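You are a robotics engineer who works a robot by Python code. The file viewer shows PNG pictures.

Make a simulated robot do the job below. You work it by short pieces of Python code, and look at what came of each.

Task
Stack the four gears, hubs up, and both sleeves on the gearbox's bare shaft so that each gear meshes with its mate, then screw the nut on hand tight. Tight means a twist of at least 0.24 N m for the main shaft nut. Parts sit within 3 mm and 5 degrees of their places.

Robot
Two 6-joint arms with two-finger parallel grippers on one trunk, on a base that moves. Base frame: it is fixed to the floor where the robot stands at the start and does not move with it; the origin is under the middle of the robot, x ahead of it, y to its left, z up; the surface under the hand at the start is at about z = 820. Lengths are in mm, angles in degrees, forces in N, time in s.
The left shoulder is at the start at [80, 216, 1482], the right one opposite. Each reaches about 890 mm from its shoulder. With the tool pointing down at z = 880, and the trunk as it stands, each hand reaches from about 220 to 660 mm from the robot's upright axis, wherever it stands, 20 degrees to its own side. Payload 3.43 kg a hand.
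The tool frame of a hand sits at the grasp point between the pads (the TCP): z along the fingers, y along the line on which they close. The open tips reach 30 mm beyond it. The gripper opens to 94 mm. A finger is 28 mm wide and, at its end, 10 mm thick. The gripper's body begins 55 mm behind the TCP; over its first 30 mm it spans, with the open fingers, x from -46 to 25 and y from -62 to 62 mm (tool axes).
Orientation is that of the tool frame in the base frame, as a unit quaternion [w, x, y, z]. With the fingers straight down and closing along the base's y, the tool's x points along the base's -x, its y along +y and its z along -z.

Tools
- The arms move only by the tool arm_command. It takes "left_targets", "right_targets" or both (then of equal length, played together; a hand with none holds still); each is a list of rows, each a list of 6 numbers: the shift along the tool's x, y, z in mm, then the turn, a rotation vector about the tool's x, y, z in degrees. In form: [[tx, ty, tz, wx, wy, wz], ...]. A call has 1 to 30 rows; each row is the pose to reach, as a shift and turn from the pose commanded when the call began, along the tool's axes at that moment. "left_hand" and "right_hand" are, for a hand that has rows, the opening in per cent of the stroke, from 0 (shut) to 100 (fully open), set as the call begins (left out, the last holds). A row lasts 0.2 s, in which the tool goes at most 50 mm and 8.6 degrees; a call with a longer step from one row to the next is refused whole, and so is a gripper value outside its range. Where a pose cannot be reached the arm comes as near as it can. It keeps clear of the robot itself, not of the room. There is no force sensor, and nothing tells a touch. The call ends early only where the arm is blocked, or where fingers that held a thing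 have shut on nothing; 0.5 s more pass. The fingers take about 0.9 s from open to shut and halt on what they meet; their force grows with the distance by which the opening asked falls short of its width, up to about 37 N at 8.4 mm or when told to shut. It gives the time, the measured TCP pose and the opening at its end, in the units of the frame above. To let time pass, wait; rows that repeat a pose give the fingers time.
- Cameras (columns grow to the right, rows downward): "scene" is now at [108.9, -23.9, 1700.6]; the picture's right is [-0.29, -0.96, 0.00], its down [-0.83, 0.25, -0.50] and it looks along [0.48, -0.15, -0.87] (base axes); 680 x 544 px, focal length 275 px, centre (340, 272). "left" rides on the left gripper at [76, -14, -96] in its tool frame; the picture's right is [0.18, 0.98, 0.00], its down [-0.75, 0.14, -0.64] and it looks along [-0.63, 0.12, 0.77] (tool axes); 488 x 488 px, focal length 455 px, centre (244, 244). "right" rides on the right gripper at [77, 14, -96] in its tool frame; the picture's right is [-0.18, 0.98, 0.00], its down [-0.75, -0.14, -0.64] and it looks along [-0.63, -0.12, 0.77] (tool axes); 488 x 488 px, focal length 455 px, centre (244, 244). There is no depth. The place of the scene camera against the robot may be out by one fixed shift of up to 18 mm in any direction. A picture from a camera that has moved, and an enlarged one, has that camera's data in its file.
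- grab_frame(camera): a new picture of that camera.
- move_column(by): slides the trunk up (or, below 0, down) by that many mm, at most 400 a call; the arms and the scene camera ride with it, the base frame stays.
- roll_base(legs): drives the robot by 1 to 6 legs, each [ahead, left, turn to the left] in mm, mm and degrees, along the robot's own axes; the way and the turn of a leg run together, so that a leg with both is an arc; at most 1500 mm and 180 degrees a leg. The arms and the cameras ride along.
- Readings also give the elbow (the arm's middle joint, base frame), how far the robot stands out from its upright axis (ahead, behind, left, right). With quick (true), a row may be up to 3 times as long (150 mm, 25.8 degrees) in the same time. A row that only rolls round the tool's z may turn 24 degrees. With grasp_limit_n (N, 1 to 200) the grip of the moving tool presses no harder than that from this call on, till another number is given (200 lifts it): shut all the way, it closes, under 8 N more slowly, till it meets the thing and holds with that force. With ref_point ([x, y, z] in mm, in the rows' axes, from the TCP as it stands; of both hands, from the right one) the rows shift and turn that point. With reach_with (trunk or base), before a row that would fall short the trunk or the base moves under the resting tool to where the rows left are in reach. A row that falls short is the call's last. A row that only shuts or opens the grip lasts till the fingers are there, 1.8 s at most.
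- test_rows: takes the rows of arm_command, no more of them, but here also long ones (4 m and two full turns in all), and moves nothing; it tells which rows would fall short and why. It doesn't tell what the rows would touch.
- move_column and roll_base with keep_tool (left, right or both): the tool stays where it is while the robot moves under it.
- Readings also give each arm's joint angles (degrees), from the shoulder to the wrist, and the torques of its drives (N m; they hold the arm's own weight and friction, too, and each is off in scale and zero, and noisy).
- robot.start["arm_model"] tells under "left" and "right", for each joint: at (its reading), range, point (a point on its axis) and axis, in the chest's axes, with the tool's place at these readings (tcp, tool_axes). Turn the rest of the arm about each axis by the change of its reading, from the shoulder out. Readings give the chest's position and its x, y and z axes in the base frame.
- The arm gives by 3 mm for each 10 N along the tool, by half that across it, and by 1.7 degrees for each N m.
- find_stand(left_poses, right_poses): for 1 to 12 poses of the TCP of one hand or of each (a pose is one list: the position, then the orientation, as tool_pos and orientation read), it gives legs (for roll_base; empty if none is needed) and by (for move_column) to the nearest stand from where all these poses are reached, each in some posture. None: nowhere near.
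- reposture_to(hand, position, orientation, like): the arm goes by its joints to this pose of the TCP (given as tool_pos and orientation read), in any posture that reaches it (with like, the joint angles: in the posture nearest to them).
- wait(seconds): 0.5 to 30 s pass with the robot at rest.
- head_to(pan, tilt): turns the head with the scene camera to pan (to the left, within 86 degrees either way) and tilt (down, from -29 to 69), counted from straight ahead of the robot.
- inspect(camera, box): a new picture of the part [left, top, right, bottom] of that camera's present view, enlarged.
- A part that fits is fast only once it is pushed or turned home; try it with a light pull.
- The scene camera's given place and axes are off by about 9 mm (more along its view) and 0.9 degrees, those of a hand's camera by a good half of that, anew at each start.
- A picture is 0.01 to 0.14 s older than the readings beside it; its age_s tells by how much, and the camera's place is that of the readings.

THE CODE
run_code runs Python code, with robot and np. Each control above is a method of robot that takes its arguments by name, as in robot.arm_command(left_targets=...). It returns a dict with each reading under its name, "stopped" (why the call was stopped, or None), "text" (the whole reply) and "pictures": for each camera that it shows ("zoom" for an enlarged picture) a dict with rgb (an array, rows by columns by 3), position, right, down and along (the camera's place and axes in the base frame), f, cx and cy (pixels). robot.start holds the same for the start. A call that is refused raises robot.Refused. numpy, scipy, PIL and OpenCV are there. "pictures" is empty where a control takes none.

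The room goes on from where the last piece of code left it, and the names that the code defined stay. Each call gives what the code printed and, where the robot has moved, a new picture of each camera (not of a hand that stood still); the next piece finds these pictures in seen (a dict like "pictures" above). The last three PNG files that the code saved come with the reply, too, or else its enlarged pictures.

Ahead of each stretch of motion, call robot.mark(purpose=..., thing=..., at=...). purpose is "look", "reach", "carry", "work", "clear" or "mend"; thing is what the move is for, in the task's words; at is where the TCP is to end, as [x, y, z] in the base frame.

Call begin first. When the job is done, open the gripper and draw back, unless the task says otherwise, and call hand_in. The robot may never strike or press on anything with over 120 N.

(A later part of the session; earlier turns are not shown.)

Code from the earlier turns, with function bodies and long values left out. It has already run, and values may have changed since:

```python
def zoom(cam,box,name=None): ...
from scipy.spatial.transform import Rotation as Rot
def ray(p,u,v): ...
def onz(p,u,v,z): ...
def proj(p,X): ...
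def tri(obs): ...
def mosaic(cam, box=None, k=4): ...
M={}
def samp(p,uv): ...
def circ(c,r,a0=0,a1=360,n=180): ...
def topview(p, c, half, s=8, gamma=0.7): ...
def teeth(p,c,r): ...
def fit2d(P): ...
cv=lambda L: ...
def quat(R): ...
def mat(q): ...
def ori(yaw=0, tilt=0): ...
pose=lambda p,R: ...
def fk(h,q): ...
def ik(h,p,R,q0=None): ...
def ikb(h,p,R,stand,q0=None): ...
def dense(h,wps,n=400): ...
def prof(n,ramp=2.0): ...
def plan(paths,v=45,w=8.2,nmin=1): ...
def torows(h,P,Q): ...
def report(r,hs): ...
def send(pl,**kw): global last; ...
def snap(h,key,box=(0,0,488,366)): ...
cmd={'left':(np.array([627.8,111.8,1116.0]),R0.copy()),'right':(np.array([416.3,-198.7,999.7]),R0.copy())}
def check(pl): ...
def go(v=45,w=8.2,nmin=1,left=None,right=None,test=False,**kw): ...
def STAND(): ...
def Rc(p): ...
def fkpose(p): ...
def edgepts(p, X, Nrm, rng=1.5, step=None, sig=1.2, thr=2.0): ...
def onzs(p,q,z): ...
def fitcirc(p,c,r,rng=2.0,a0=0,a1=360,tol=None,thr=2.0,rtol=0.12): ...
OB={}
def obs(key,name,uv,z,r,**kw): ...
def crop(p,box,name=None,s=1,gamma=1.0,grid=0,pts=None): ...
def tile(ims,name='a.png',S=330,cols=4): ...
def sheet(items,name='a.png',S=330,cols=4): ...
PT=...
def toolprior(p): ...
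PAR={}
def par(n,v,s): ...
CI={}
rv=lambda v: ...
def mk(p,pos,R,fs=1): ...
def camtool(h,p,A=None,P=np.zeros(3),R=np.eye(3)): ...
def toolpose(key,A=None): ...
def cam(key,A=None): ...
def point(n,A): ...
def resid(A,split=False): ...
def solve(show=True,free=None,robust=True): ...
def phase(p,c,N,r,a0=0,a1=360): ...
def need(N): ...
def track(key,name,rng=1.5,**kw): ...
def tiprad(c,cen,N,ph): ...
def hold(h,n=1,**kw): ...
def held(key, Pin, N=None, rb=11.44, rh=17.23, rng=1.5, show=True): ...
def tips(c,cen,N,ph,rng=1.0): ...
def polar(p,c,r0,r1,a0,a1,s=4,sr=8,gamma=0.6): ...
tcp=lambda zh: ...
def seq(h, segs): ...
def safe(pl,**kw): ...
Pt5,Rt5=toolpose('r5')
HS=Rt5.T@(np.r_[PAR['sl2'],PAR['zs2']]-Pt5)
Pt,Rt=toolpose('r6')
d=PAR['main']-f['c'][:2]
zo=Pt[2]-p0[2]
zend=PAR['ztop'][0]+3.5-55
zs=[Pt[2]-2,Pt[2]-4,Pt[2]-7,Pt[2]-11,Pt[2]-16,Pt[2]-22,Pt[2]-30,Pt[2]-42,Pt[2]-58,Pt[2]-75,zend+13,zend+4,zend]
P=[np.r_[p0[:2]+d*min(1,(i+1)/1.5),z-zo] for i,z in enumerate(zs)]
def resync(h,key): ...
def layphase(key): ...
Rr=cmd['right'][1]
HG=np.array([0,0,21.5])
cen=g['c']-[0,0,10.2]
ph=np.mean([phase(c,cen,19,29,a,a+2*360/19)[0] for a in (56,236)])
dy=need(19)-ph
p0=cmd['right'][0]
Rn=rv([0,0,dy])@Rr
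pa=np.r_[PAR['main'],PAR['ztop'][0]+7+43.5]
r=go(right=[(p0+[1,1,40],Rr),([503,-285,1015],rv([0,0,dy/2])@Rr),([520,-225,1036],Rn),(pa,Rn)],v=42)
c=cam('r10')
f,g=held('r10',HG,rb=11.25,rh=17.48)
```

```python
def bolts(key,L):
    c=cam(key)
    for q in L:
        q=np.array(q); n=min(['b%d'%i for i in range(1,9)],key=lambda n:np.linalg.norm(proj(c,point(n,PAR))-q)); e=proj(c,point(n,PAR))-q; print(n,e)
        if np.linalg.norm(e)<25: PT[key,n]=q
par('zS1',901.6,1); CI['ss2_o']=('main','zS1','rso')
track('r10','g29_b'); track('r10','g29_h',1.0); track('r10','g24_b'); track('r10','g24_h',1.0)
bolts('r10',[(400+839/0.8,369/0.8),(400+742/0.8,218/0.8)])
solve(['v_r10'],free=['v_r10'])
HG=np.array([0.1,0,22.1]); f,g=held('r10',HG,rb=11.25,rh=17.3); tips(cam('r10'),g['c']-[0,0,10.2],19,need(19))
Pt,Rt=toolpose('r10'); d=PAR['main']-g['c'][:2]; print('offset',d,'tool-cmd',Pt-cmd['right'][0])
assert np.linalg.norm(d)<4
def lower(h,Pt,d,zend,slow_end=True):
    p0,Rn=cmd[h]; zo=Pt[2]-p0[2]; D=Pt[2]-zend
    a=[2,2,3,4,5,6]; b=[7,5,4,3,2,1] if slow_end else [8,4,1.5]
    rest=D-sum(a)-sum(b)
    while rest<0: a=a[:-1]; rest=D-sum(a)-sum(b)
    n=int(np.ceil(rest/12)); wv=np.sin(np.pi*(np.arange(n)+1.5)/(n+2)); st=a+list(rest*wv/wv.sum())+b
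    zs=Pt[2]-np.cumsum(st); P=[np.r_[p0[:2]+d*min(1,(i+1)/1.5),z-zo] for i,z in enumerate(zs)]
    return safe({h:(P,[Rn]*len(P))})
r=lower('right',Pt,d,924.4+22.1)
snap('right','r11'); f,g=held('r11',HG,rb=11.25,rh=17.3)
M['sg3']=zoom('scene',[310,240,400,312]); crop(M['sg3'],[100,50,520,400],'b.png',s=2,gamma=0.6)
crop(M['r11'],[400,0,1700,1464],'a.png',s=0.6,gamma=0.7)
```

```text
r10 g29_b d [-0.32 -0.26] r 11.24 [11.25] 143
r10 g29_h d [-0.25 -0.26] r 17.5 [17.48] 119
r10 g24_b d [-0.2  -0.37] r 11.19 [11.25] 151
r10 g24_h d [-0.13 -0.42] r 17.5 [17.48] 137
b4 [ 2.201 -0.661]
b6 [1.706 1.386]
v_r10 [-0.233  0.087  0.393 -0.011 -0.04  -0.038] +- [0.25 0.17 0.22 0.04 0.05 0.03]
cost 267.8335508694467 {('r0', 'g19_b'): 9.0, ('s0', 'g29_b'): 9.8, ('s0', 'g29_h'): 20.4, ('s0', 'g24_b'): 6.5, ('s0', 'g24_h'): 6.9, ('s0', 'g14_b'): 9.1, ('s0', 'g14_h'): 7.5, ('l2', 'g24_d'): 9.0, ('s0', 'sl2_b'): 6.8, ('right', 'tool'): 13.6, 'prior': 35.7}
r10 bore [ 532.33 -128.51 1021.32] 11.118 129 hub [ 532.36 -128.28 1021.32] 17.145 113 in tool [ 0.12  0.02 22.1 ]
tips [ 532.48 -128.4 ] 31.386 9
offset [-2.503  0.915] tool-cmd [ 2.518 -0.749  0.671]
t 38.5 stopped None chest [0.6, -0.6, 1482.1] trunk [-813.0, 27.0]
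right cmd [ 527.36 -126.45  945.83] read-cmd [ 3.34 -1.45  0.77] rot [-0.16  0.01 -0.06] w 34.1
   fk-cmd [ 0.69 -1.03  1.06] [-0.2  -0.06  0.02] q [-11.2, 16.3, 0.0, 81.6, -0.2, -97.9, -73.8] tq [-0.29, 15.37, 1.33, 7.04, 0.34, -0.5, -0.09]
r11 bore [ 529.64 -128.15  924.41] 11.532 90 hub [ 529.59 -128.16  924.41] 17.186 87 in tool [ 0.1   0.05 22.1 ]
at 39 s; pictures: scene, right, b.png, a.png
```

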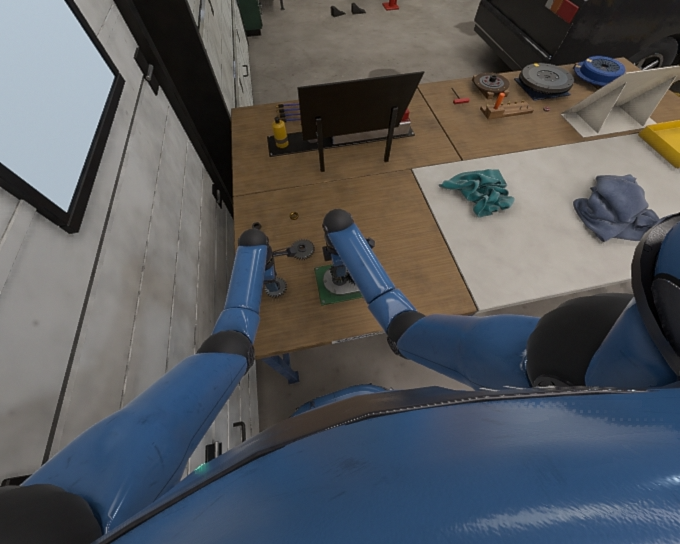

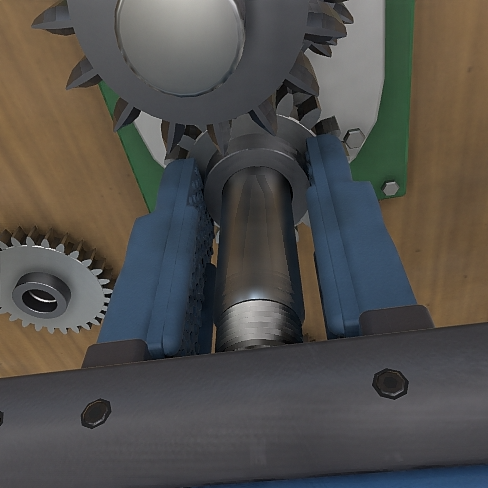

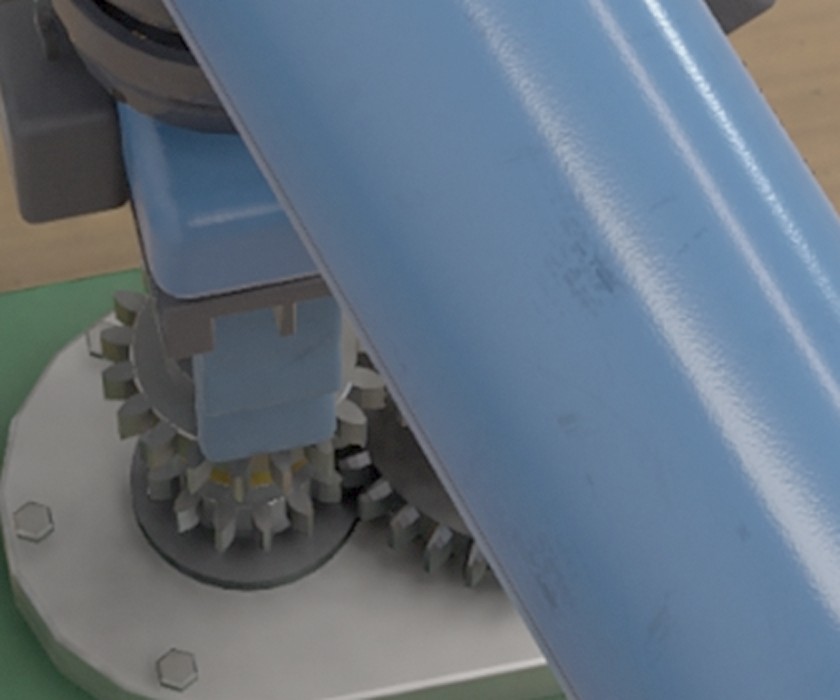

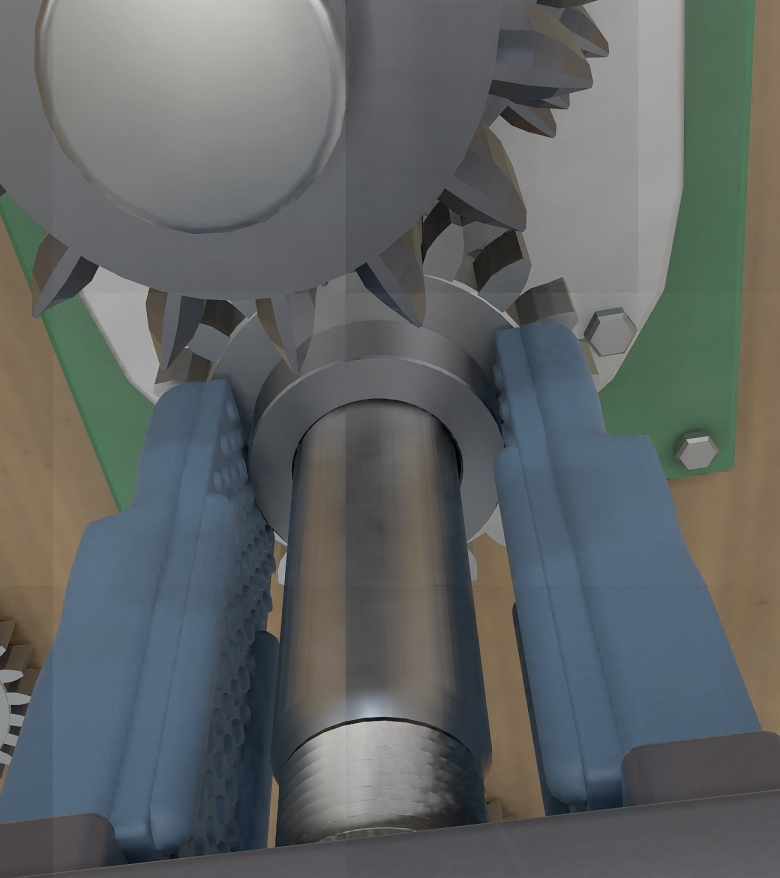

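```python
snap('left','l9'); track('l9','g24_b',2); track('l9','g24_h',1.5); track('l9','g24_d',1.5)
solve(['v_l9'],free=['v_l9']); c=cam('l9')
ph=phase(c,[*PAR['g24'],PAR['zd'][0]],24,36.5,210,330)[0]; print('phase',ph); tips(c,[*PAR['g24'],PAR['zd'][0]],24,ph)
Pt,Rt=toolpose('l9'); print(Pt-cmd['left'][0],np.degrees(Rot.from_matrix(Rt@cmd['left'][1].T).as_rotvec()))
assert np.abs(PAR['v_l9'][:3]).max()<2
cmd['left']=(Pt.copy(),rv([0.1,0.05,-0.25])@cmd['left'][1])
robot.mark(purpose='clear',thing='19-tooth gear',at=[425,-320,1018])
r=hold('right',right_hand=54)
p0,Rn=cmd['right']
r=go(right=[(np.r_[p0[:2],1018],Rn),([512,-160,1032],ori(78)),([425,-320,1018],ori(20))],left=[([*PAR['g24'],PAR['zh'][0]+21.7],ori(83.35))])
snap('left','l10',(122,0,366,366)); f,g=held('l10',np.array([0,0,21.7]),rb=11.25,rh=17.4); tips(cam('l10'),g['c']-[0,0,10.2],24,ph)
M['sg4']=zoom('scene',[310,240,400,312]); print('layshaft turned',layphase('sg4'))
crop(M['sg4'],[100,50,520,400],'a.png',s=2,gamma=0.6,pts=[proj(cam('sg4'),circ([*PAR['main'],924.3],17.4,n=30))])
M['sb']=zoom('scene',[240,290,460,466]); crop(M['sb'],[0,0,680,544],'b.png',s=2,gamma=0.5,grid=50)
```

```text
l9 g24_b d [ 0.13 -0.18] r 11.25 [11.25] 111
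l9 g24_h d [ 0.16 -0.07] r 17.46 [17.48] 138
l9 g24_d d [0.15 0.28] r 31.78 [31.72] 68
v_l9 [-0.128  0.173 -0.034 -0.132  0.004 -0.   ] +- [0.09 0.12 0.18 0.08 0.08 0.08]
cost 297.1063628152433 {('r0', 'g19_b'): 9.0, ('s0', 'g29_b'): 9.8, ('s0', 'g29_h'): 20.4, ('s0', 'g24_b'): 6.5, ('s0', 'g24_h'): 6.9, ('s0', 'g14_b'): 9.1, ('s0', 'g14_h'): 7.5, ('l2', 'g24_d'): 9.0, ('s0', 'sl2_b'): 6.8, ('l9', 'g24_b'): 7.4, ('l9', 'g24_d'): 17.5, ('right', 'tool'): 13.6, 'prior': 38.6}
phase 0.5868793729174696
tips [574.95  93.11] 39.024 20
[-0.12   0.758  2.169] [ 0.068  0.205 -0.28 ]
t 39.3 stopped None chest [0.1, 0.2, 1481.3] trunk [-813.0, 27.0]
right cmd [ 527.36 -126.45  945.83] read-cmd [ 2.14 -0.85 -0.43] rot [-0.16  0.01  0.01] w 51.2
   fk-cmd [ 0.7  -1.03  0.5 ] [-0.2  -0.06 -0.08] q [-11.2, 16.3, 0.0, 81.5, -0.2, -97.8, -73.7] tq [-0.13, 15.24, 1.14, 7.38, -0.09, -0.09, -0.06]
NOT MOVED 12 rows right hand would fall short: row 7, 8, 9 (row 7: joint 5 at its end (1 is at the shoulder); short by 28.0 mm and 8.0 degrees; another posture of the arm reaches the last pose; with reach_with the robot looks for a place from which the rows are in reach)
left [575.  94. 894.] [-14.  28.   0.  55.  -0. -82.  97.] 0.0
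left [575.  94. 891.] [-14.  28.   0.  54.  -0. -82.  97.] 0.0
left [575.  94. 888.] [-14.  28.   0.  53.  -0. -81.  97.] 0.0
left [575.  93. 885.] [-14.  28.   0.  52.  -0. -80.  97.] 0.0
left [575.  93. 882.] [-14.  28.   0.  51.  -0. -80.  97.] 0.0
left [575.  93. 879.] [-14.  29.   0.  50.  -0. -79.  97.] 0.0
left [575.  93. 876.] [-14.  29.   0.  49.  -0. -78.  97.] 0.0
left [575.  93. 873.] [-14.  29.   0.  48.  -0. -77.  97.] 0.0
left [575.  93. 870.] [-14.  29.   0.  47.  -0. -77.  97.] 0.0
left [575.  93. 867.] [-14.  30.   0.  46.  -0. -76.  97.] 0.0
left [575.  93. 865.] [-14.  30.   0.  45.  -0. -75.  97.] 0.0
left [575.  93. 864.] [-14.  30.   0.  45.  -0. -75.  97.] 0.0
right [ 527. -126.  963.] [ -11.   16.    0.   84.    0. -101.  -74.] 0.0
right [ 527. -126.  997.] [ -11.   17.    0.   90.    0. -107.  -74.] 0.0
right [ 521. -140. 1028.] [ -10.   17.    0.   96.    0. -112.  -72.] 0.0
right [ 505. -174. 1032.] [  -6.   14.    0.  100.    0. -114.  -69.] 0.0
right [ 491. -202. 1032.] [  -2.   11.    0.  104.    0. -115.  -65.] 0.9
right [ 478. -228. 1031.] [   2.    9.    0.  107.    0. -115.  -61.] 2.8
right [ 465. -253. 1031.] [   6.    7.    0.  109.    0. -115.  -57.] 3.8
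right [ 453. -275. 1029.] [   9.    6.    0.  110.    0. -115.  -52.] 3.9
right [ 443. -294. 1026.] [  12.    5.    0.  111.    0. -115.  -48.] 3.4
right [ 433. -309. 1023.] [  15.    4.    0.  112.   -0. -115.  -43.] 2.0
right [ 428. -317. 1020.] [  16.    3.    0.  112.   -0. -115.  -39.] 0.7
right [ 425. -320. 1018.] [  17.    3.    0.  112.   -0. -115.  -37.] 0.0
Traceback (most recent call last):
  File "code36", line 10, in <module>
    r=go(right=[(np.r_[p0[:2],1018],Rn),([512,-160,1032],ori(78)),([425,-320,1018],ori(20))],left=[([*PAR['g24'],PAR['zh'][0]+21.7],ori(83.35))])
  File "code10", line 19, in go
    if not test: raise RuntimeError('short')
                 ^^^^^^^^^^^^^^^^^^^^^^^^^^^
RuntimeError: short
at 39 s; pictures: scene, right, 341_zoom.png, 342_zoom.png, 343_zoom.png
```

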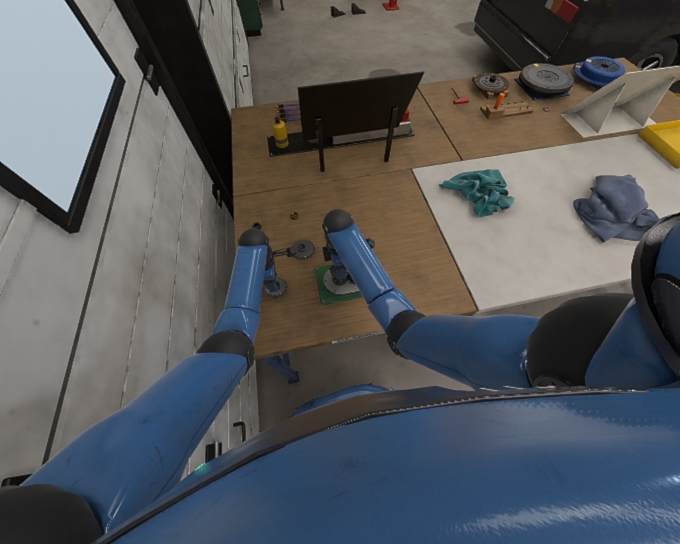

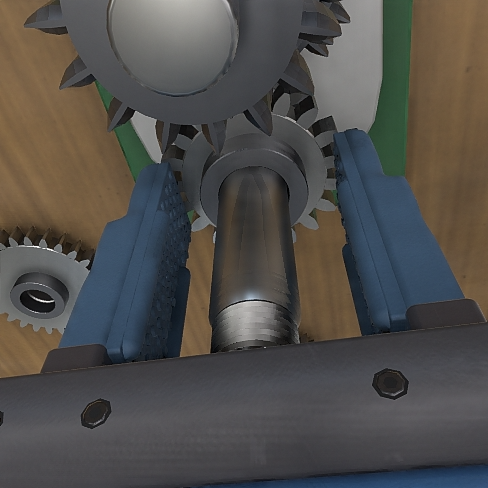

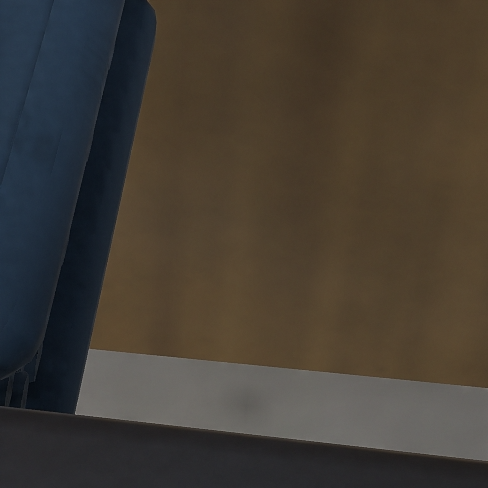

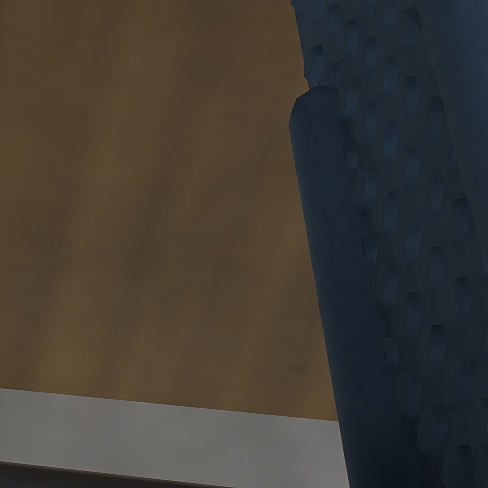

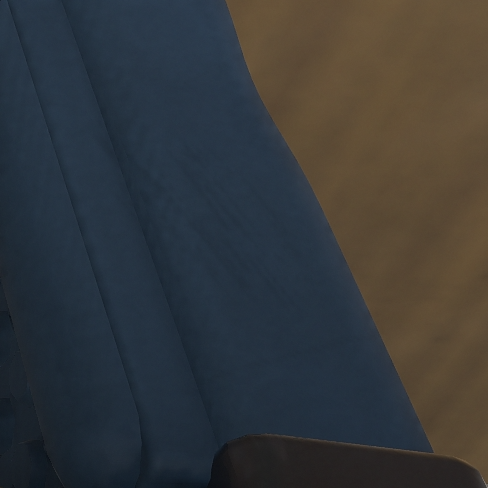

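```python
r=go(right=[(np.r_[p0[:2],1018],Rn),([520,-165,1032],ori(78)),([455,-340,1025],ori(25,-12))],left=[([*PAR['g24'],PAR['zh'][0]+21.7],ori(83.35))])
snap('left','l10',(122,0,366,366)); f,g=held('l10',np.array([0,0,21.7]),rb=11.25,rh=17.4); tips(cam('l10'),g['c']-[0,0,10.2],24,ph)
M['sg4']=zoom('scene',[310,240,400,312]); print('layshaft turned',layphase('sg4'))
crop(M['sg4'],[100,50,520,400],'a.png',s=2,gamma=0.6,pts=[proj(cam('sg4'),circ([*PAR['main'],924.3],17.4,n=30))])
M['sb']=zoom('scene',[240,290,460,466]); crop(M['sb'],[0,0,680,544],'b.png',s=2,gamma=0.5,grid=50)
```

```text
t 42.1 stopped None chest [0.1, 0.2, 1481.3] trunk [-813.0, 27.0]
left cmd [574.94  92.97 863.72] read-cmd [ 0.36 -0.07 -1.32] rot [ 0.15 -0.17  0.16] w 49.1
   fk-cmd [-0.37 -0.38 -0.41] [ 0.06 -0.13  0.02] q [-14.0, 29.8, 0.0, 45.2, -0.1, -74.9, 97.4] tq [0.69, 17.69, 0.91, 6.27, 0.26, 0.09, 0.0]
right cmd [ 455. -340. 1025.] read-cmd [ 0.7 -0.6  0.5] rot [ 0.17  0.04 -0.12] w 51.2
   fk-cmd [ 0.38 -1.75  1.06] [ 0.26 -0.03 -0.07] q [23.3, 4.3, 0.0, 111.1, 9.6, -107.2, -44.7] tq [-0.56, 11.31, 1.23, 7.32, 0.03, 0.16, -0.08]
l10 bore [575.02  92.72 840.81] 11.241 127 hub [575.02  92.77 840.81] 17.53 147 in tool [ 0.09  0.09 21.7 ]
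tips [575.02  92.95] 39.195 15
layshaft turned 0.0
at 42 s; pictures: scene, right, left, a.png, b.png
```

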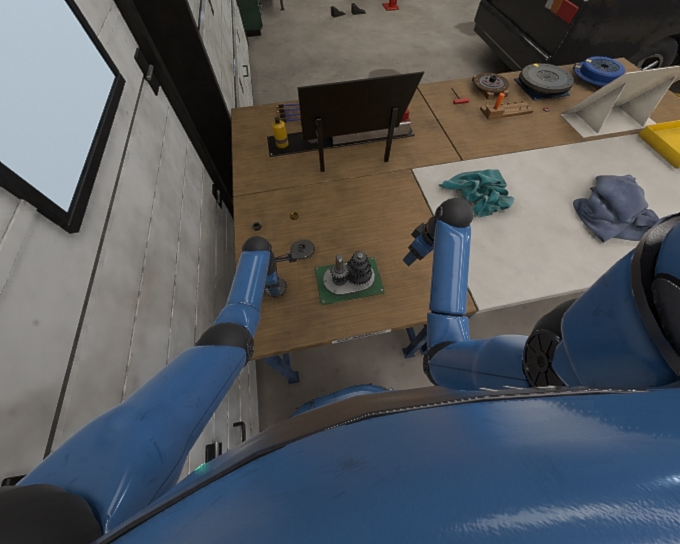

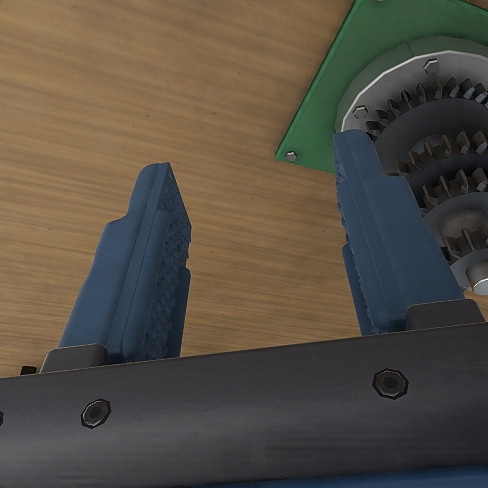

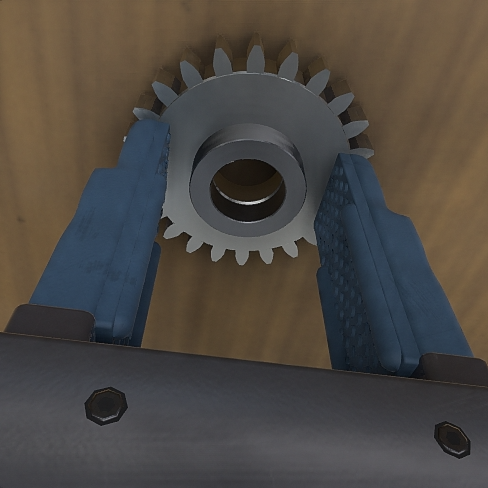

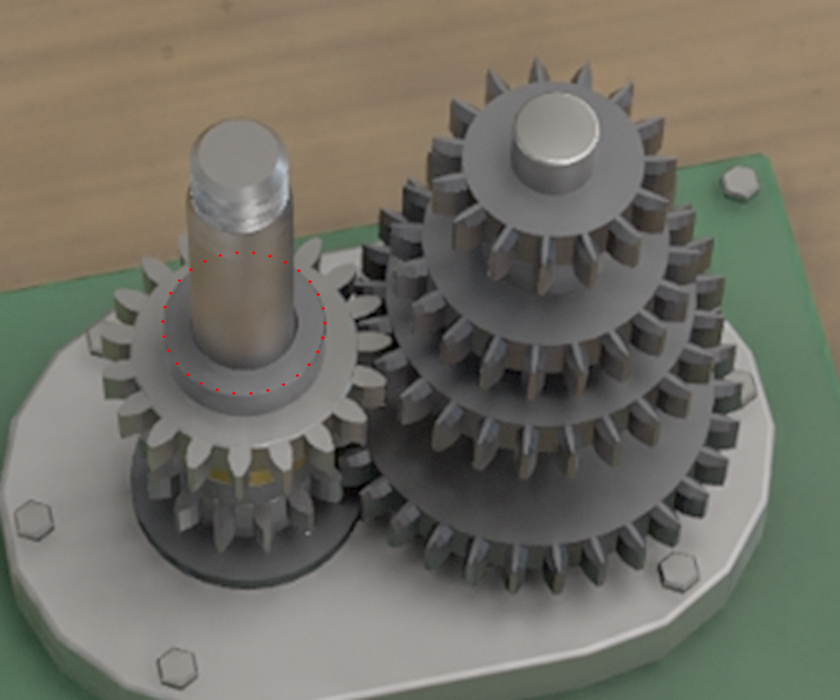

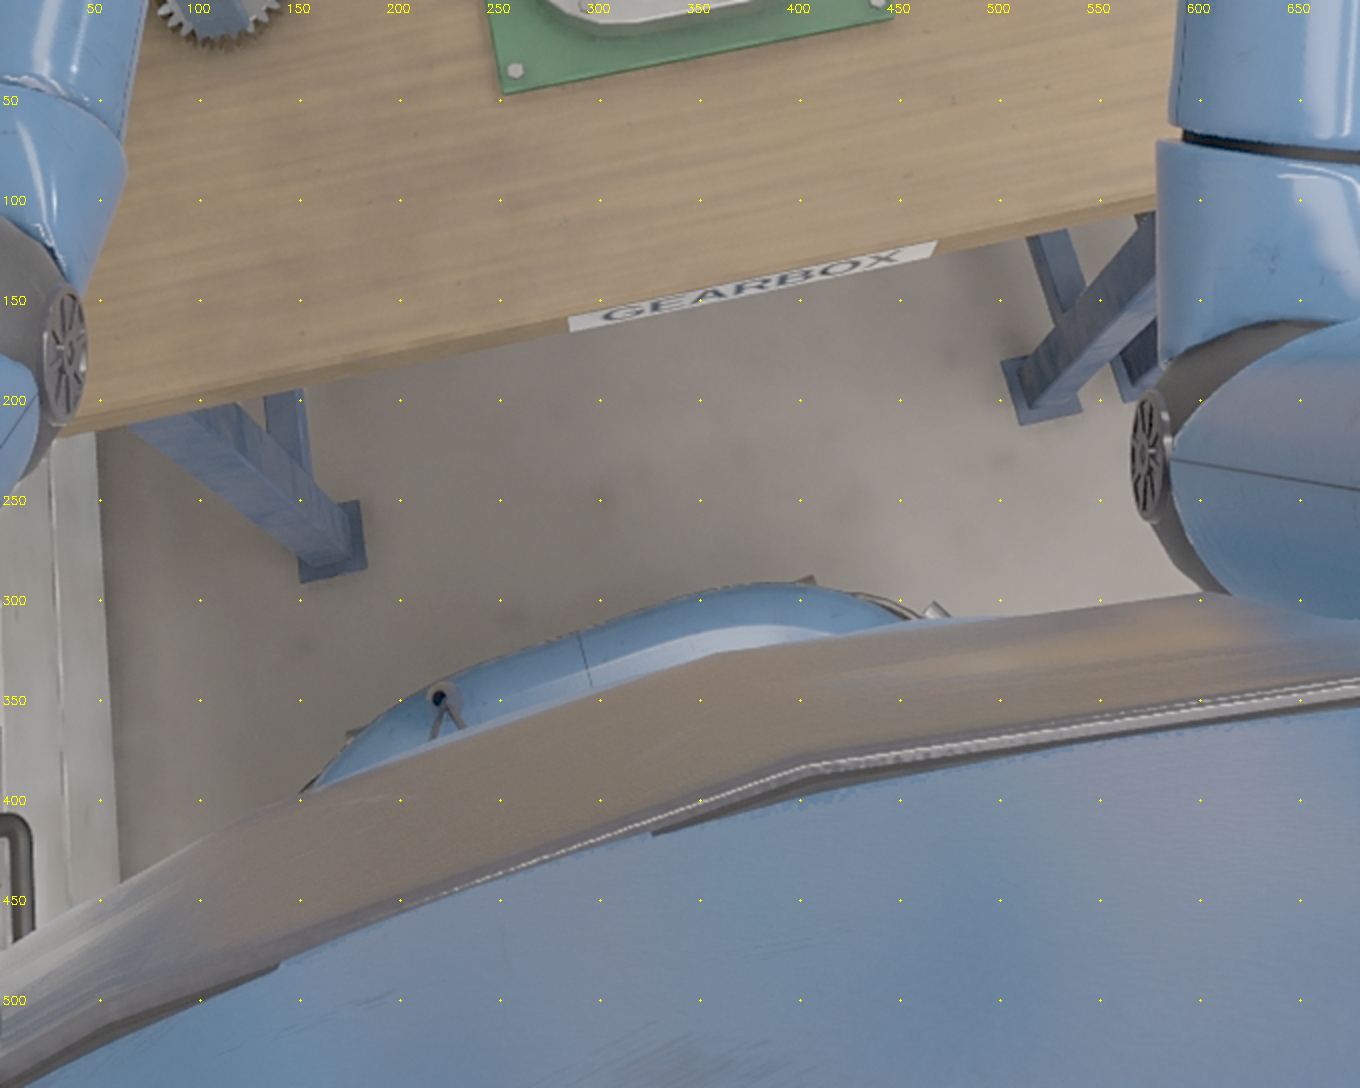

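```python
robot.mark(purpose='reach',thing='24-tooth gear',at=[float(a) for a in cmd['left'][0]])
r=hold('left',left_hand=0)
assert 31<r['left_width']<37
HG=np.array([0.4,0,21.05])
snap('left','l11',(122,0,366,366)); f,g=held('l11',HG,rb=11.25,rh=17.4)
c=cam('l11'); cen=g['c']-[0,0,10.2]; ph=np.mean([phase(c,cen,24,36.5,a,a+60)[0] for a in (54,234)]); print('phase',ph); tips(c,cen,24,ph)
dy=need(24)-ph; print(dy); assert abs(dy)<5
p0,Rl=cmd['left']; Rn=rv([0,0,dy])@Rl; pa=np.r_[PAR['main'],PAR['ztop'][0]+10+43.1]
robot.mark(purpose='carry',thing='24-tooth gear',at=[float(pa[0]),float(pa[1]),967.5])
r=go(left=[(p0+[-1,-2,40],Rl),([548,-35,1038],Rn),(pa,Rn)],v=40)
snap('left','l12'); c=cam('l12'); f,g=held('l12',HG,rb=11.25,rh=17.4)
crop(M['l12'],[300,0,1700,1200],'a.png',s=0.8,gamma=0.7,pts=[proj(c,np.array([point('b%d'%i,PAR) for i in range(1,9)])),OB['l12','hh'][::3],proj(c,circ([*PAR['main'],PAR['ztop'][0]],8,n=40))])
```

```text
t 43.1 stopped None chest [0.1, -0.1, 1481.3] trunk [-813.0, 27.0]
left cmd [574.94  92.97 863.72] read-cmd [ 0.26 -0.17 -1.52] rot [ 0.15 -0.17  0.16] w 34.8
   fk-cmd [-0.37 -0.38 -0.41] [ 0.06 -0.13  0.12] q [-14.0, 29.8, 0.0, 45.2, -0.1, -74.9, 97.5] tq [1.03, 16.58, 1.34, 4.98, 0.47, -0.29, -0.1]
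l11 bore [575.08  92.48 841.3 ] 11.205 135 hub [575.07  92.79 841.3 ] 17.229 128 in tool [-0.11 -0.01 21.05]
phase 0.6508354274787678
tips [575.08  92.74] 39.07 15
1.5491645725212209
t 45.7 stopped None chest [-0.1, -1.3, 1482.5] trunk [-813.0, 27.0]
left cmd [ 529.86 -127.36 1045.35] read-cmd [-0.96  0.06  0.25] rot [-0.08 -0.08  0.16] w 34.8
   fk-cmd [-0.91 -0.48  1.99] [-0.13 -0.17  0.1 ] q [-37.4, 36.9, 0.0, 66.5, 0.0, -103.2, 122.4] tq [0.96, 21.96, 1.06, 7.71, 0.31, 0.12, -0.07]
l12 bore [ 529.09 -127.61 1025.39] 11.519 118 hub [ 529.09 -127.57 1025.39] 17.196 130 in tool [-0.06  0.01 21.05]
at 46 s; pictures: scene, left, a.png
```

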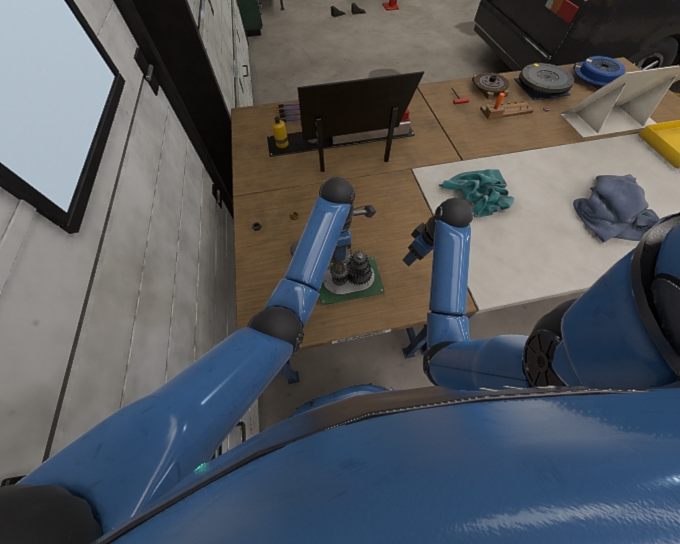

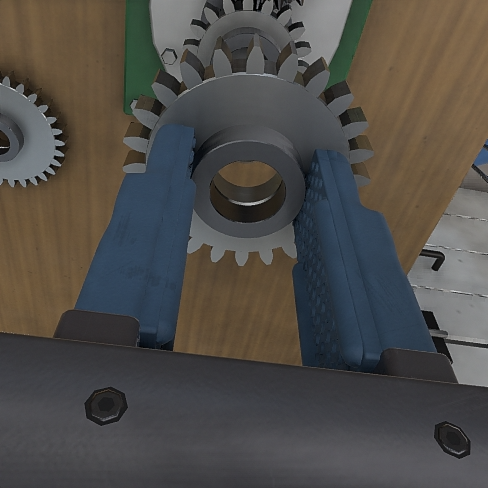

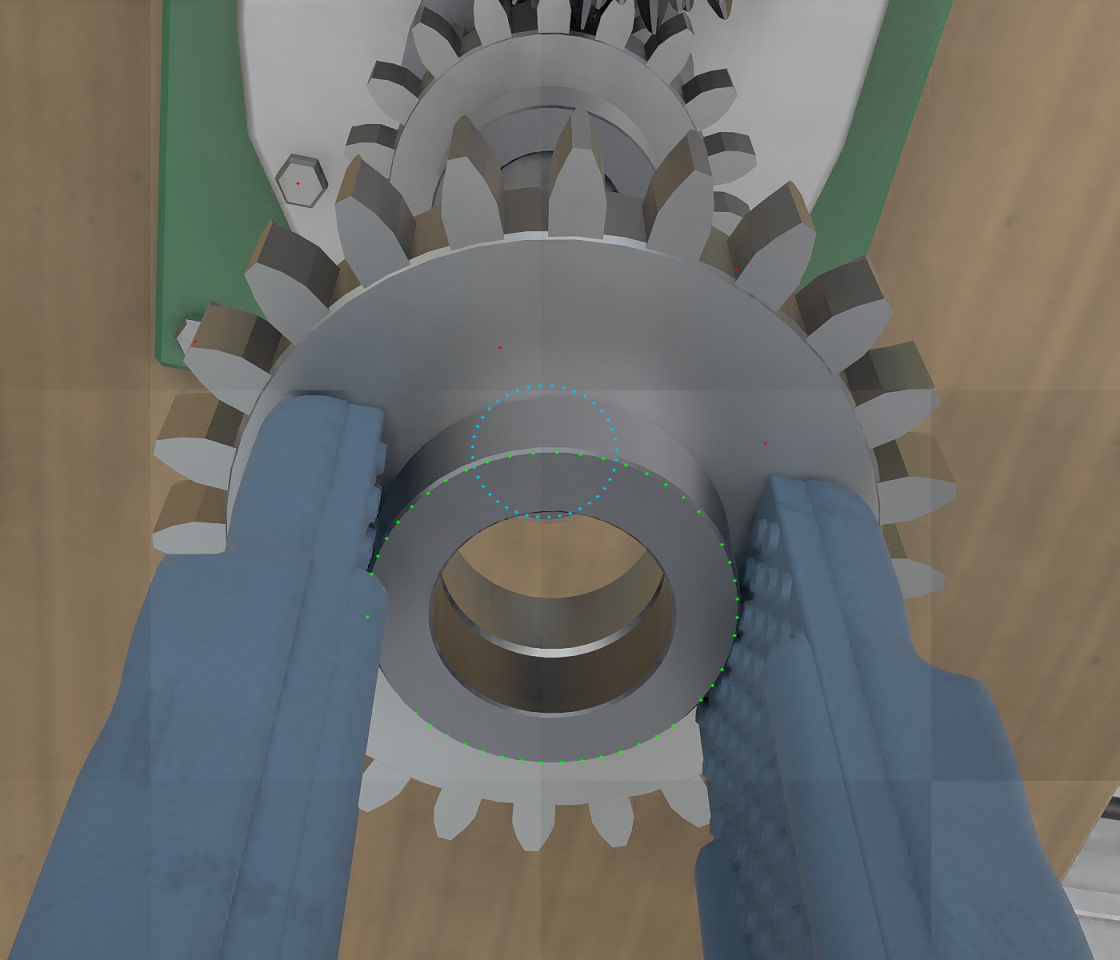

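```python
bolts('l12',[(300+301/0.8,185/0.8)]); track('l12','g29_d',1.2,a0=100,a1=250)
solve(['v_l12'],free=['v_l12'])
HG=np.array([0.1,0,20.9]); f,g=held('l12',HG,rb=11.5,rh=17.2); tips(cam('l12'),g['c']-[0,0,10.2],24,need(24))
Pt,Rt=toolpose('l12'); d=PAR['main']-g['c'][:2]; print('offset',d,'tool-cmd',Pt-cmd['left'][0])
assert np.linalg.norm(d)<3
r=lower('left',Pt,d,946.4+20.9)
snap('left','l13'); f,g=held('l13',HG,rb=11.5,rh=17.2)
M['sg5']=zoom('scene',[310,240,400,312]); crop(M['sg5'],[100,50,520,400],'b.png',s=2,gamma=0.6,pts=[proj(cam('sg5'),circ([*PAR['main'],936.2],39,need(24),need(24)+360,n=24))]); print('layshaft turned',layphase('sg5'))
c=cam('sb')
print('left foot',[onz(c,u/2,v/2,5)[:2].round() for u,v in [(366,567),(360,501),(300,582)]],'right foot',[onz(c,u/2,v/2,5)[:2].round() for u,v in [(1020,424),(1002,360),(1082,412)]])
for z in (150,300): print('base',z,[onz(c,u/2,v/2,z)[:2].round() for u,v in [(300,792),(346,733),(440,678),(580,630),(720,586),(812,577),(880,597),(933,602),(948,616)]])
print('table edge',onz(c,570/2,316/2,820),onz(c,937/2,241/2,820))
c=cam('s3'); f=fitcirc(c,onz(c,1176,861,829.5),11.3,rng=2.5); print('short sleeve',f['c'],f['r'],f['n']); SL1=f['c']
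f=fitcirc(cam('l0'),onz(cam('l0'),839,950,835.5),10,rng=2); print('nut',f['c'],f['r'],f['n']); NUT=f['c']
f=fitcirc(cam('r10'),NUT,10,rng=2); print('nut',f['c'],f['r'],f['n'])
f=fitcirc(cam('s3'),NUT,10,rng=2); print('nut',f['c'],f['r'],f['n'])
print('door bolt',tri([(cam('l12'),423*4,252*4),(cam('S2'),468,849)]),tri([(cam('l12'),441*4,255*4),(cam('S2'),486,850)]))
```

```text
b8 [-3.7   -1.966]
l12 g29_d d [-0.63 -0.08] r 39.44 [39.58] 85
v_l12 [ 0.336 -0.283  0.085  0.012 -0.042  0.062] +- [0.27 0.28 0.4  0.07 0.06 0.05]
cost 301.616751989367 {('r0', 'g19_b'): 9.0, ('s0', 'g29_b'): 9.8, ('s0', 'g29_h'): 20.4, ('s0', 'g24_b'): 6.5, ('s0', 'g24_h'): 6.9, ('s0', 'g14_b'): 9.1, ('s0', 'g14_h'): 7.5, ('l2', 'g24_d'): 9.0, ('s0', 'sl2_b'): 6.8, ('l9', 'g24_b'): 7.4, ('l9', 'g24_d'): 17.5, ('right', 'tool'): 13.6, 'prior': 40.3}
l12 bore [ 529.45 -127.99 1025.62] 11.505 118 hub [ 529.44 -127.95 1025.62] 17.172 128 in tool [ 0.04 -0.   20.9 ]
tips [ 529.47 -128.05] 38.959 11
offset [0.417 0.593] tool-cmd [-0.463 -0.52   1.169]
t 48.9 stopped None chest [0.2, -0.5, 1481.5] trunk [-813.0, 27.0]
left cmd [ 530.28 -126.77  966.13] read-cmd [-0.58 -0.53  0.47] rot [-0.16  0.01  0.07] w 34.8
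   fk-cmd [-0.79  0.54  0.95] [-0.15 -0.03  0.1 ] q [-37.2, 37.0, 0.0, 51.9, 0.1, -88.8, 122.2] tq [2.04, 21.14, 0.91, 7.29, -0.51, 0.31, 0.03]
l13 bore [ 529.66 -127.2   945.86] 11.542 92 hub [ 529.71 -127.16  945.86] 17.224 108 in tool [-0.02 -0.03 20.9 ]
layshaft turned 0.0
left foot [array([380., 173.]), array([439., 165.]), array([385., 235.])] right foot [array([ 320., -461.]), array([ 381., -469.]), array([ 312., -523.])]
base 150 [array([206., 247.]), array([237., 202.]), array([254., 118.]), array([255.,  -3.]), array([ 253., -126.]), array([ 237., -203.]), array([ 205., -253.]), array([ 188., -294.]), array([ 174., -302.])]
base 300 [array([196., 222.]), array([224., 182.]), array([240., 106.]), array([241.,  -4.]), array([ 239., -115.]), array([ 224., -184.]), array([ 195., -229.]), array([ 180., -266.]), array([ 168., -273.])]
table edge [335.985 -42.77  820.   ] [ 316.751 -239.184  820.   ]
short sleeve [872.669 -37.693 829.5  ] 10.778293753057358 136
nut [861.537 116.839 835.5  ] 10.004058883438459 160
nut [861.638 116.165 835.5  ] 10.01434586421323 160
nut [861.775 116.752 835.5  ] 9.749102078869289 160
door bolt (array([192.977, 339.487, 534.514]), [47.777794159008245, 47.77779415900824]) (array([182.285, 302.46 , 573.932]), [40.36202371014339, 40.36202371014334])
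at 49 s; pictures: scene, left, b.png
```

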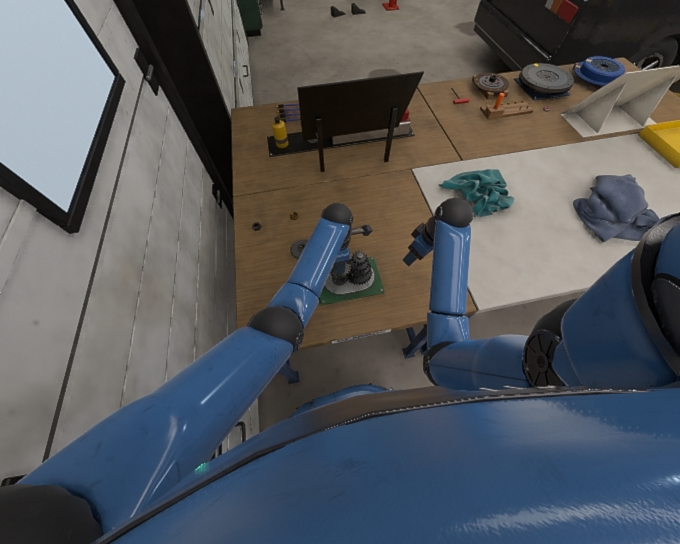

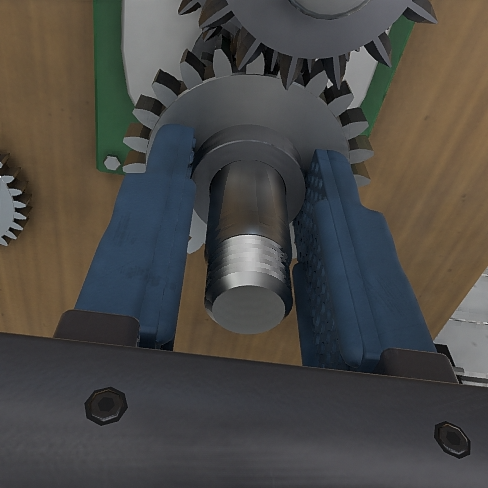

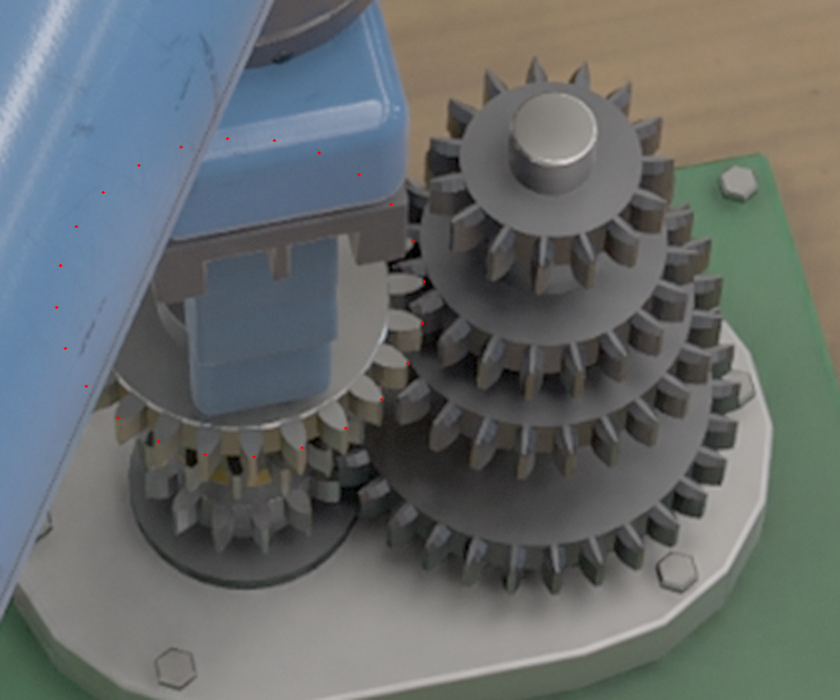

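```python
for st,n,p,R in [((130,-110,-25,1482),'wait',[608,-88,1003],ori(70)),((130,-110,-25,1482),'over sl',[873,-38,990],ori(65)),((130,-110,-25,1372),'sl',[873,-38,851],ori(65)),((130,-110,-25,1509),'hover',[530,-127,1033],ori(65)),((130,-110,-25,1509),'g29',[703,-32,864],ori(-20,-6)),((130,-110,-25,1509),'g29 hover',[530,-127,1046],ori(-20,-6)),((130,-110,-25,1400),'nut',[861,117,852],ori(60))]:
    q,e=ikb('left',p,R,st); print(n,q.round(0),round(e,1))
robot.mark(purpose='clear',thing='24-tooth gear',at=[545,-115,1028])
r=hold('left',left_hand=54)
p0,Rn=cmd['left']
robot.mark(purpose='reach',thing='short sleeve',at=[873,-38,851])
r=go(left=[(np.r_[p0[:2],1018],Rn),([548,-112,1031],ori(82)),([608,-88,1003],ori(72))])
M['sg6']=zoom('scene',[310,240,400,312]); crop(M['sg6'],[100,50,520,400],'b.png',s=2,gamma=0.6,pts=[proj(cam('sg6'),circ([*PAR['main'],946.3],17.4,n=24))])
```

```text
wait [   1.   -0.    0.  113.   -0. -113.   94.] 0.0
over sl [ 16.  42.   0.  47.  -0. -89.  74.] 0.0
sl [ 16.  44.   0.  39.  -0. -82.  74.] 0.0
hover [ -12.   -7.    0.  121.   -0. -114.  102.] 0.0
g29 [ 14.   8.   0.  72.   1. -75.  -9.] 0.0
g29 hover [ -13.  -10.    0.  126.   -2. -110.   18.] 0.0
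nut [ 32.  41.   0.  39.  -0. -80.  53.] 0.0
t 49.6 stopped None chest [0.9, 0.8, 1481.6] trunk [-813.0, 27.0]
left cmd [ 530.28 -126.77  966.13] read-cmd [1.52 0.47 0.97] rot [-0.24  0.09  0.16] w 50.5
   fk-cmd [0.78 0.6  1.27] [-0.21 -0.11  0.1 ] q [-37.1, 37.2, 0.0, 51.6, 0.1, -88.6, 122.1] tq [1.36, 18.58, 0.77, 6.34, 0.23, 0.18, 0.0]
t 51.3 stopped None chest [1.2, 0.5, 1482.7] trunk [-813.0, 27.0]
left cmd [ 608.  -88. 1003.] read-cmd [1.1 1.  0.2] rot [-0.09 -0.07  0.18] w 50.5
   fk-cmd [0.42 1.24 0.79] [ 0.08 -0.06  0.19] q [-29.8, 48.2, 0.0, 37.7, -0.1, -85.9, 102.0] tq [0.72, 21.17, 1.21, 6.71, 0.16, 0.15, 0.02]
at 51 s; pictures: scene, left, b.png
```

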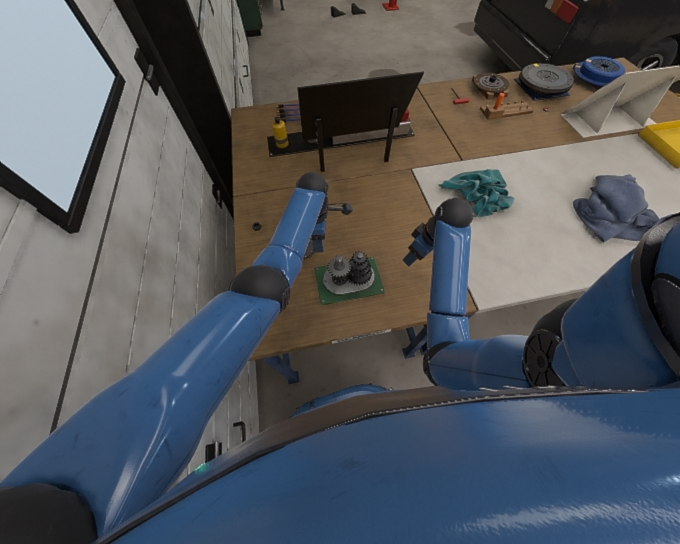

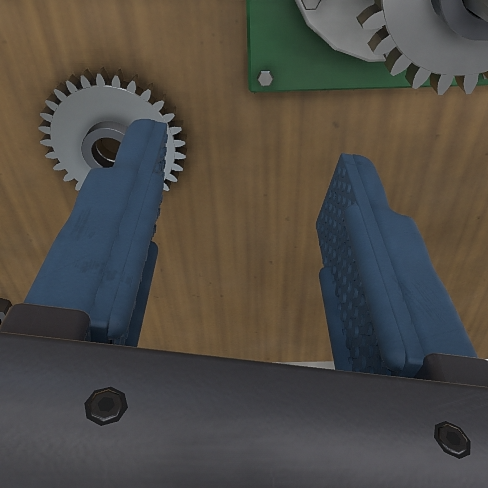

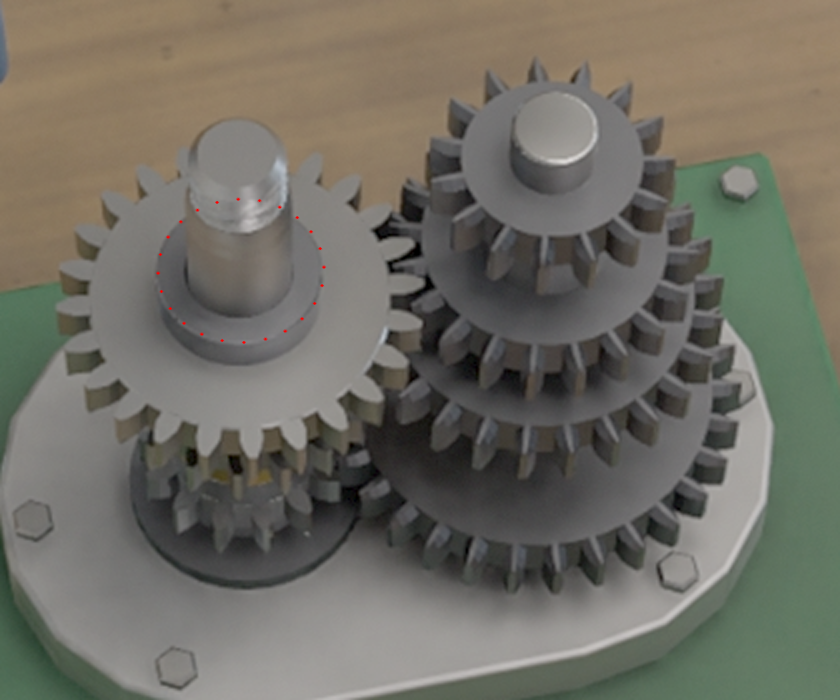

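```python
r=robot.roll_base(legs=[[150,-80,-25]],keep_tool='left'); last=r
print(r['text'])
```

```text
time_s: 55.6
left_tool_pos: [611.7, -90.7, 1001.3]
left_orientation: [0.001, -0.586, 0.81, -0.002]
left_width: 50.5
left_joint angles: [1.4, 0.2, 0.0, 112.5, 0.0, -112.5, 95.7]
left_joint torques: [1.13, 8.31, 1.07, 6.35, 0.26, 0.09, 0.0]
left_elbow: [330.5, 35.4, 1117.1]
right_tool_pos: [393.0, -614.3, 1025.0]
right_orientation: [0.105, 0.005, 0.994, 0.001]
right_width: 51.2
right_joint angles: [23.3, 4.3, 0.0, 111.1, 9.5, -107.2, -44.8]
right_joint torques: [-0.35, 11.07, 1.01, 7.43, 0.1, 0.12, -0.05]
right_elbow: [154.4, -387.2, 1127.6]
trunk travel left (down, up): [-813.0, 27.0]
robot x, y, heading: [132.3, -108.3, -25.6]
stands out: [492.0, 380.0, 346.0, 413.0]
chest position: [128.8, -109.6, 1482.3]
chest axes: [[0.9029, -0.4298, 0.0001], [0.4298, 0.9029, -0.0004], [0.0001, 0.0004, 1.0]]
head pan, tilt: [-16.9, 60.0]
at 56 s; pictures: scene, right, left
```

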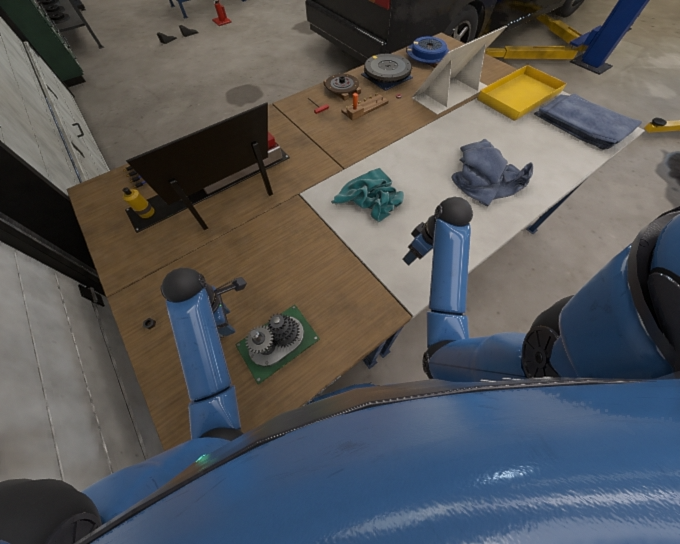

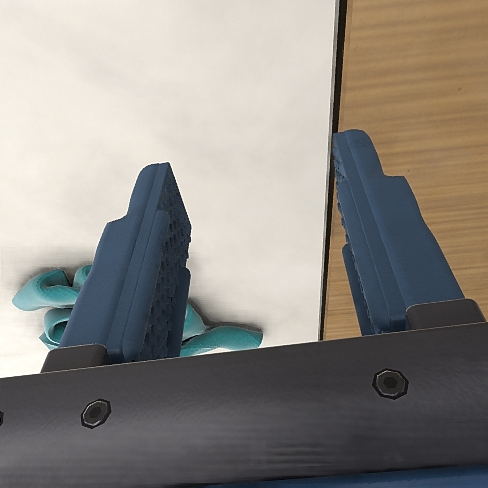

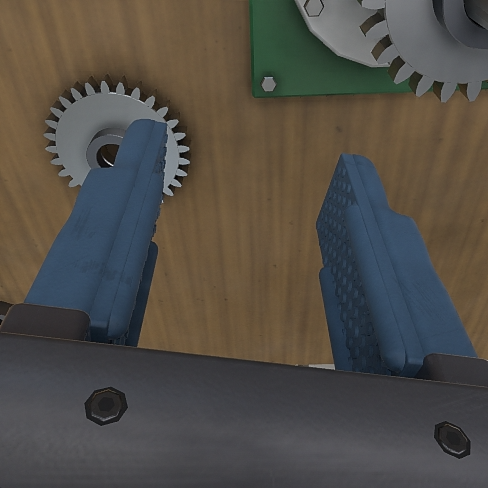

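```python
def STAND():
    a=last['chest axes'][0]; c=last['chest position']; return (c[0],c[1],np.degrees(np.arctan2(a[1],a[0])),c[2])
def meas(r,h):
    P1,R1=fkpose(dict(h=h,read=r)); return (P1+r[h+'_tool_pos'])/2,Rot.from_matrix([R1,mat(r[h+'_orientation'])]).mean().as_matrix()
def report(r,hs):
    print('t',r['time_s'],'stopped',r['stopped'],'chest',r['chest position'],'trunk',r['trunk travel left (down, up)'])
    for h in hs:
        P,R=meas(r,h); print(' ',h,'cmd',cmd[h][0].round(2),'meas-cmd',(P-cmd[h][0]).round(2),'rot',np.degrees(Rot.from_matrix(R@cmd[h][1].T).as_rotvec()).round(2),'w',r[h+'_width'],'\n    q',r[h+'_joint angles'],'tq',r[h+'_joint torques'])
for h in cmd: cmd[h]=meas(last,h)
snap('left','l14',(0,0,488,244)); f=track('l14','g29_d',2,a0=-100,a1=30); del OB['l14','g29_d']; c=cam('l14')
tile([crop(M['l14'],[u-60,v-60,u+60,v+60],s=3,gamma=0.7,pts=[np.array([u,v])]) for u,v in [proj(c,point(n,PAR)) for n in ('b5','b8')]],'b.png')
assert np.linalg.norm(f['c'][:2]-PAR['g29'])<4
cmd['left']=toolpose('l14')
r=go(left=[([*SL1[:2],985],ori(70))])
def column(by):
    global last
    z0=last['trunk travel left (down, up)'][1]; r=robot.move_column(by=by); last=r; dz=z0-r['trunk travel left (down, up)'][1]
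    for h in cmd: cmd[h]=(cmd[h][0]+[0,0,dz],cmd[h][1])
    report(r,['left']); return r
r=column(-110)
snap('left','l15'); c=cam('l15')
f=fitcirc(c,[*SL1[:2],829.3],11.2,rng=2.5); g=fitcirc(c,f['c'],17.9,rng=1.2); print(f['c'],f['r'],f['n'],g['c'],g['r'],g['n'])
crop(M['l15'],[600,250,1400,1050],'a.png',gamma=0.7,pts=[f['q'][::3],g['q'][::3]])
```

```text
l14 g29_d d [ 0.41 -0.77] r 39.16 [39.58] 93
t 57.6 stopped None chest [129.0, -109.6, 1482.3] trunk [-813.0, 27.0]
  left cmd [872.67 -37.69 985.  ] meas-cmd [-1.04  0.84  0.64] rot [ 0.17  0.24 -0.08] w 50.5 
    q [16.8, 41.7, 0.0, 46.8, -0.1, -88.7, 78.6] tq [0.56, 20.21, 1.1, 6.9, 0.17, -0.03, 0.04]
t 59.5 stopped None chest [129.2, -109.8, 1373.6] trunk [-703.0, 137.0]
  left cmd [872.67 -37.69 875.  ] meas-cmd [-1.86  0.93  1.28] rot [ 0.17  0.19 -0.08] w 50.5 
    q [16.8, 41.5, 0.0, 47.0, -0.2, -88.7, 78.6] tq [0.55, 19.76, 0.75, 6.29, 0.25, 0.12, 0.02]
[873.118 -37.497 829.3  ] 12.281887705894306 159 [873.118 -37.497 829.3  ] 17.59144461381489 158
at 59 s; pictures: scene, right, left, b.png, a.png
```

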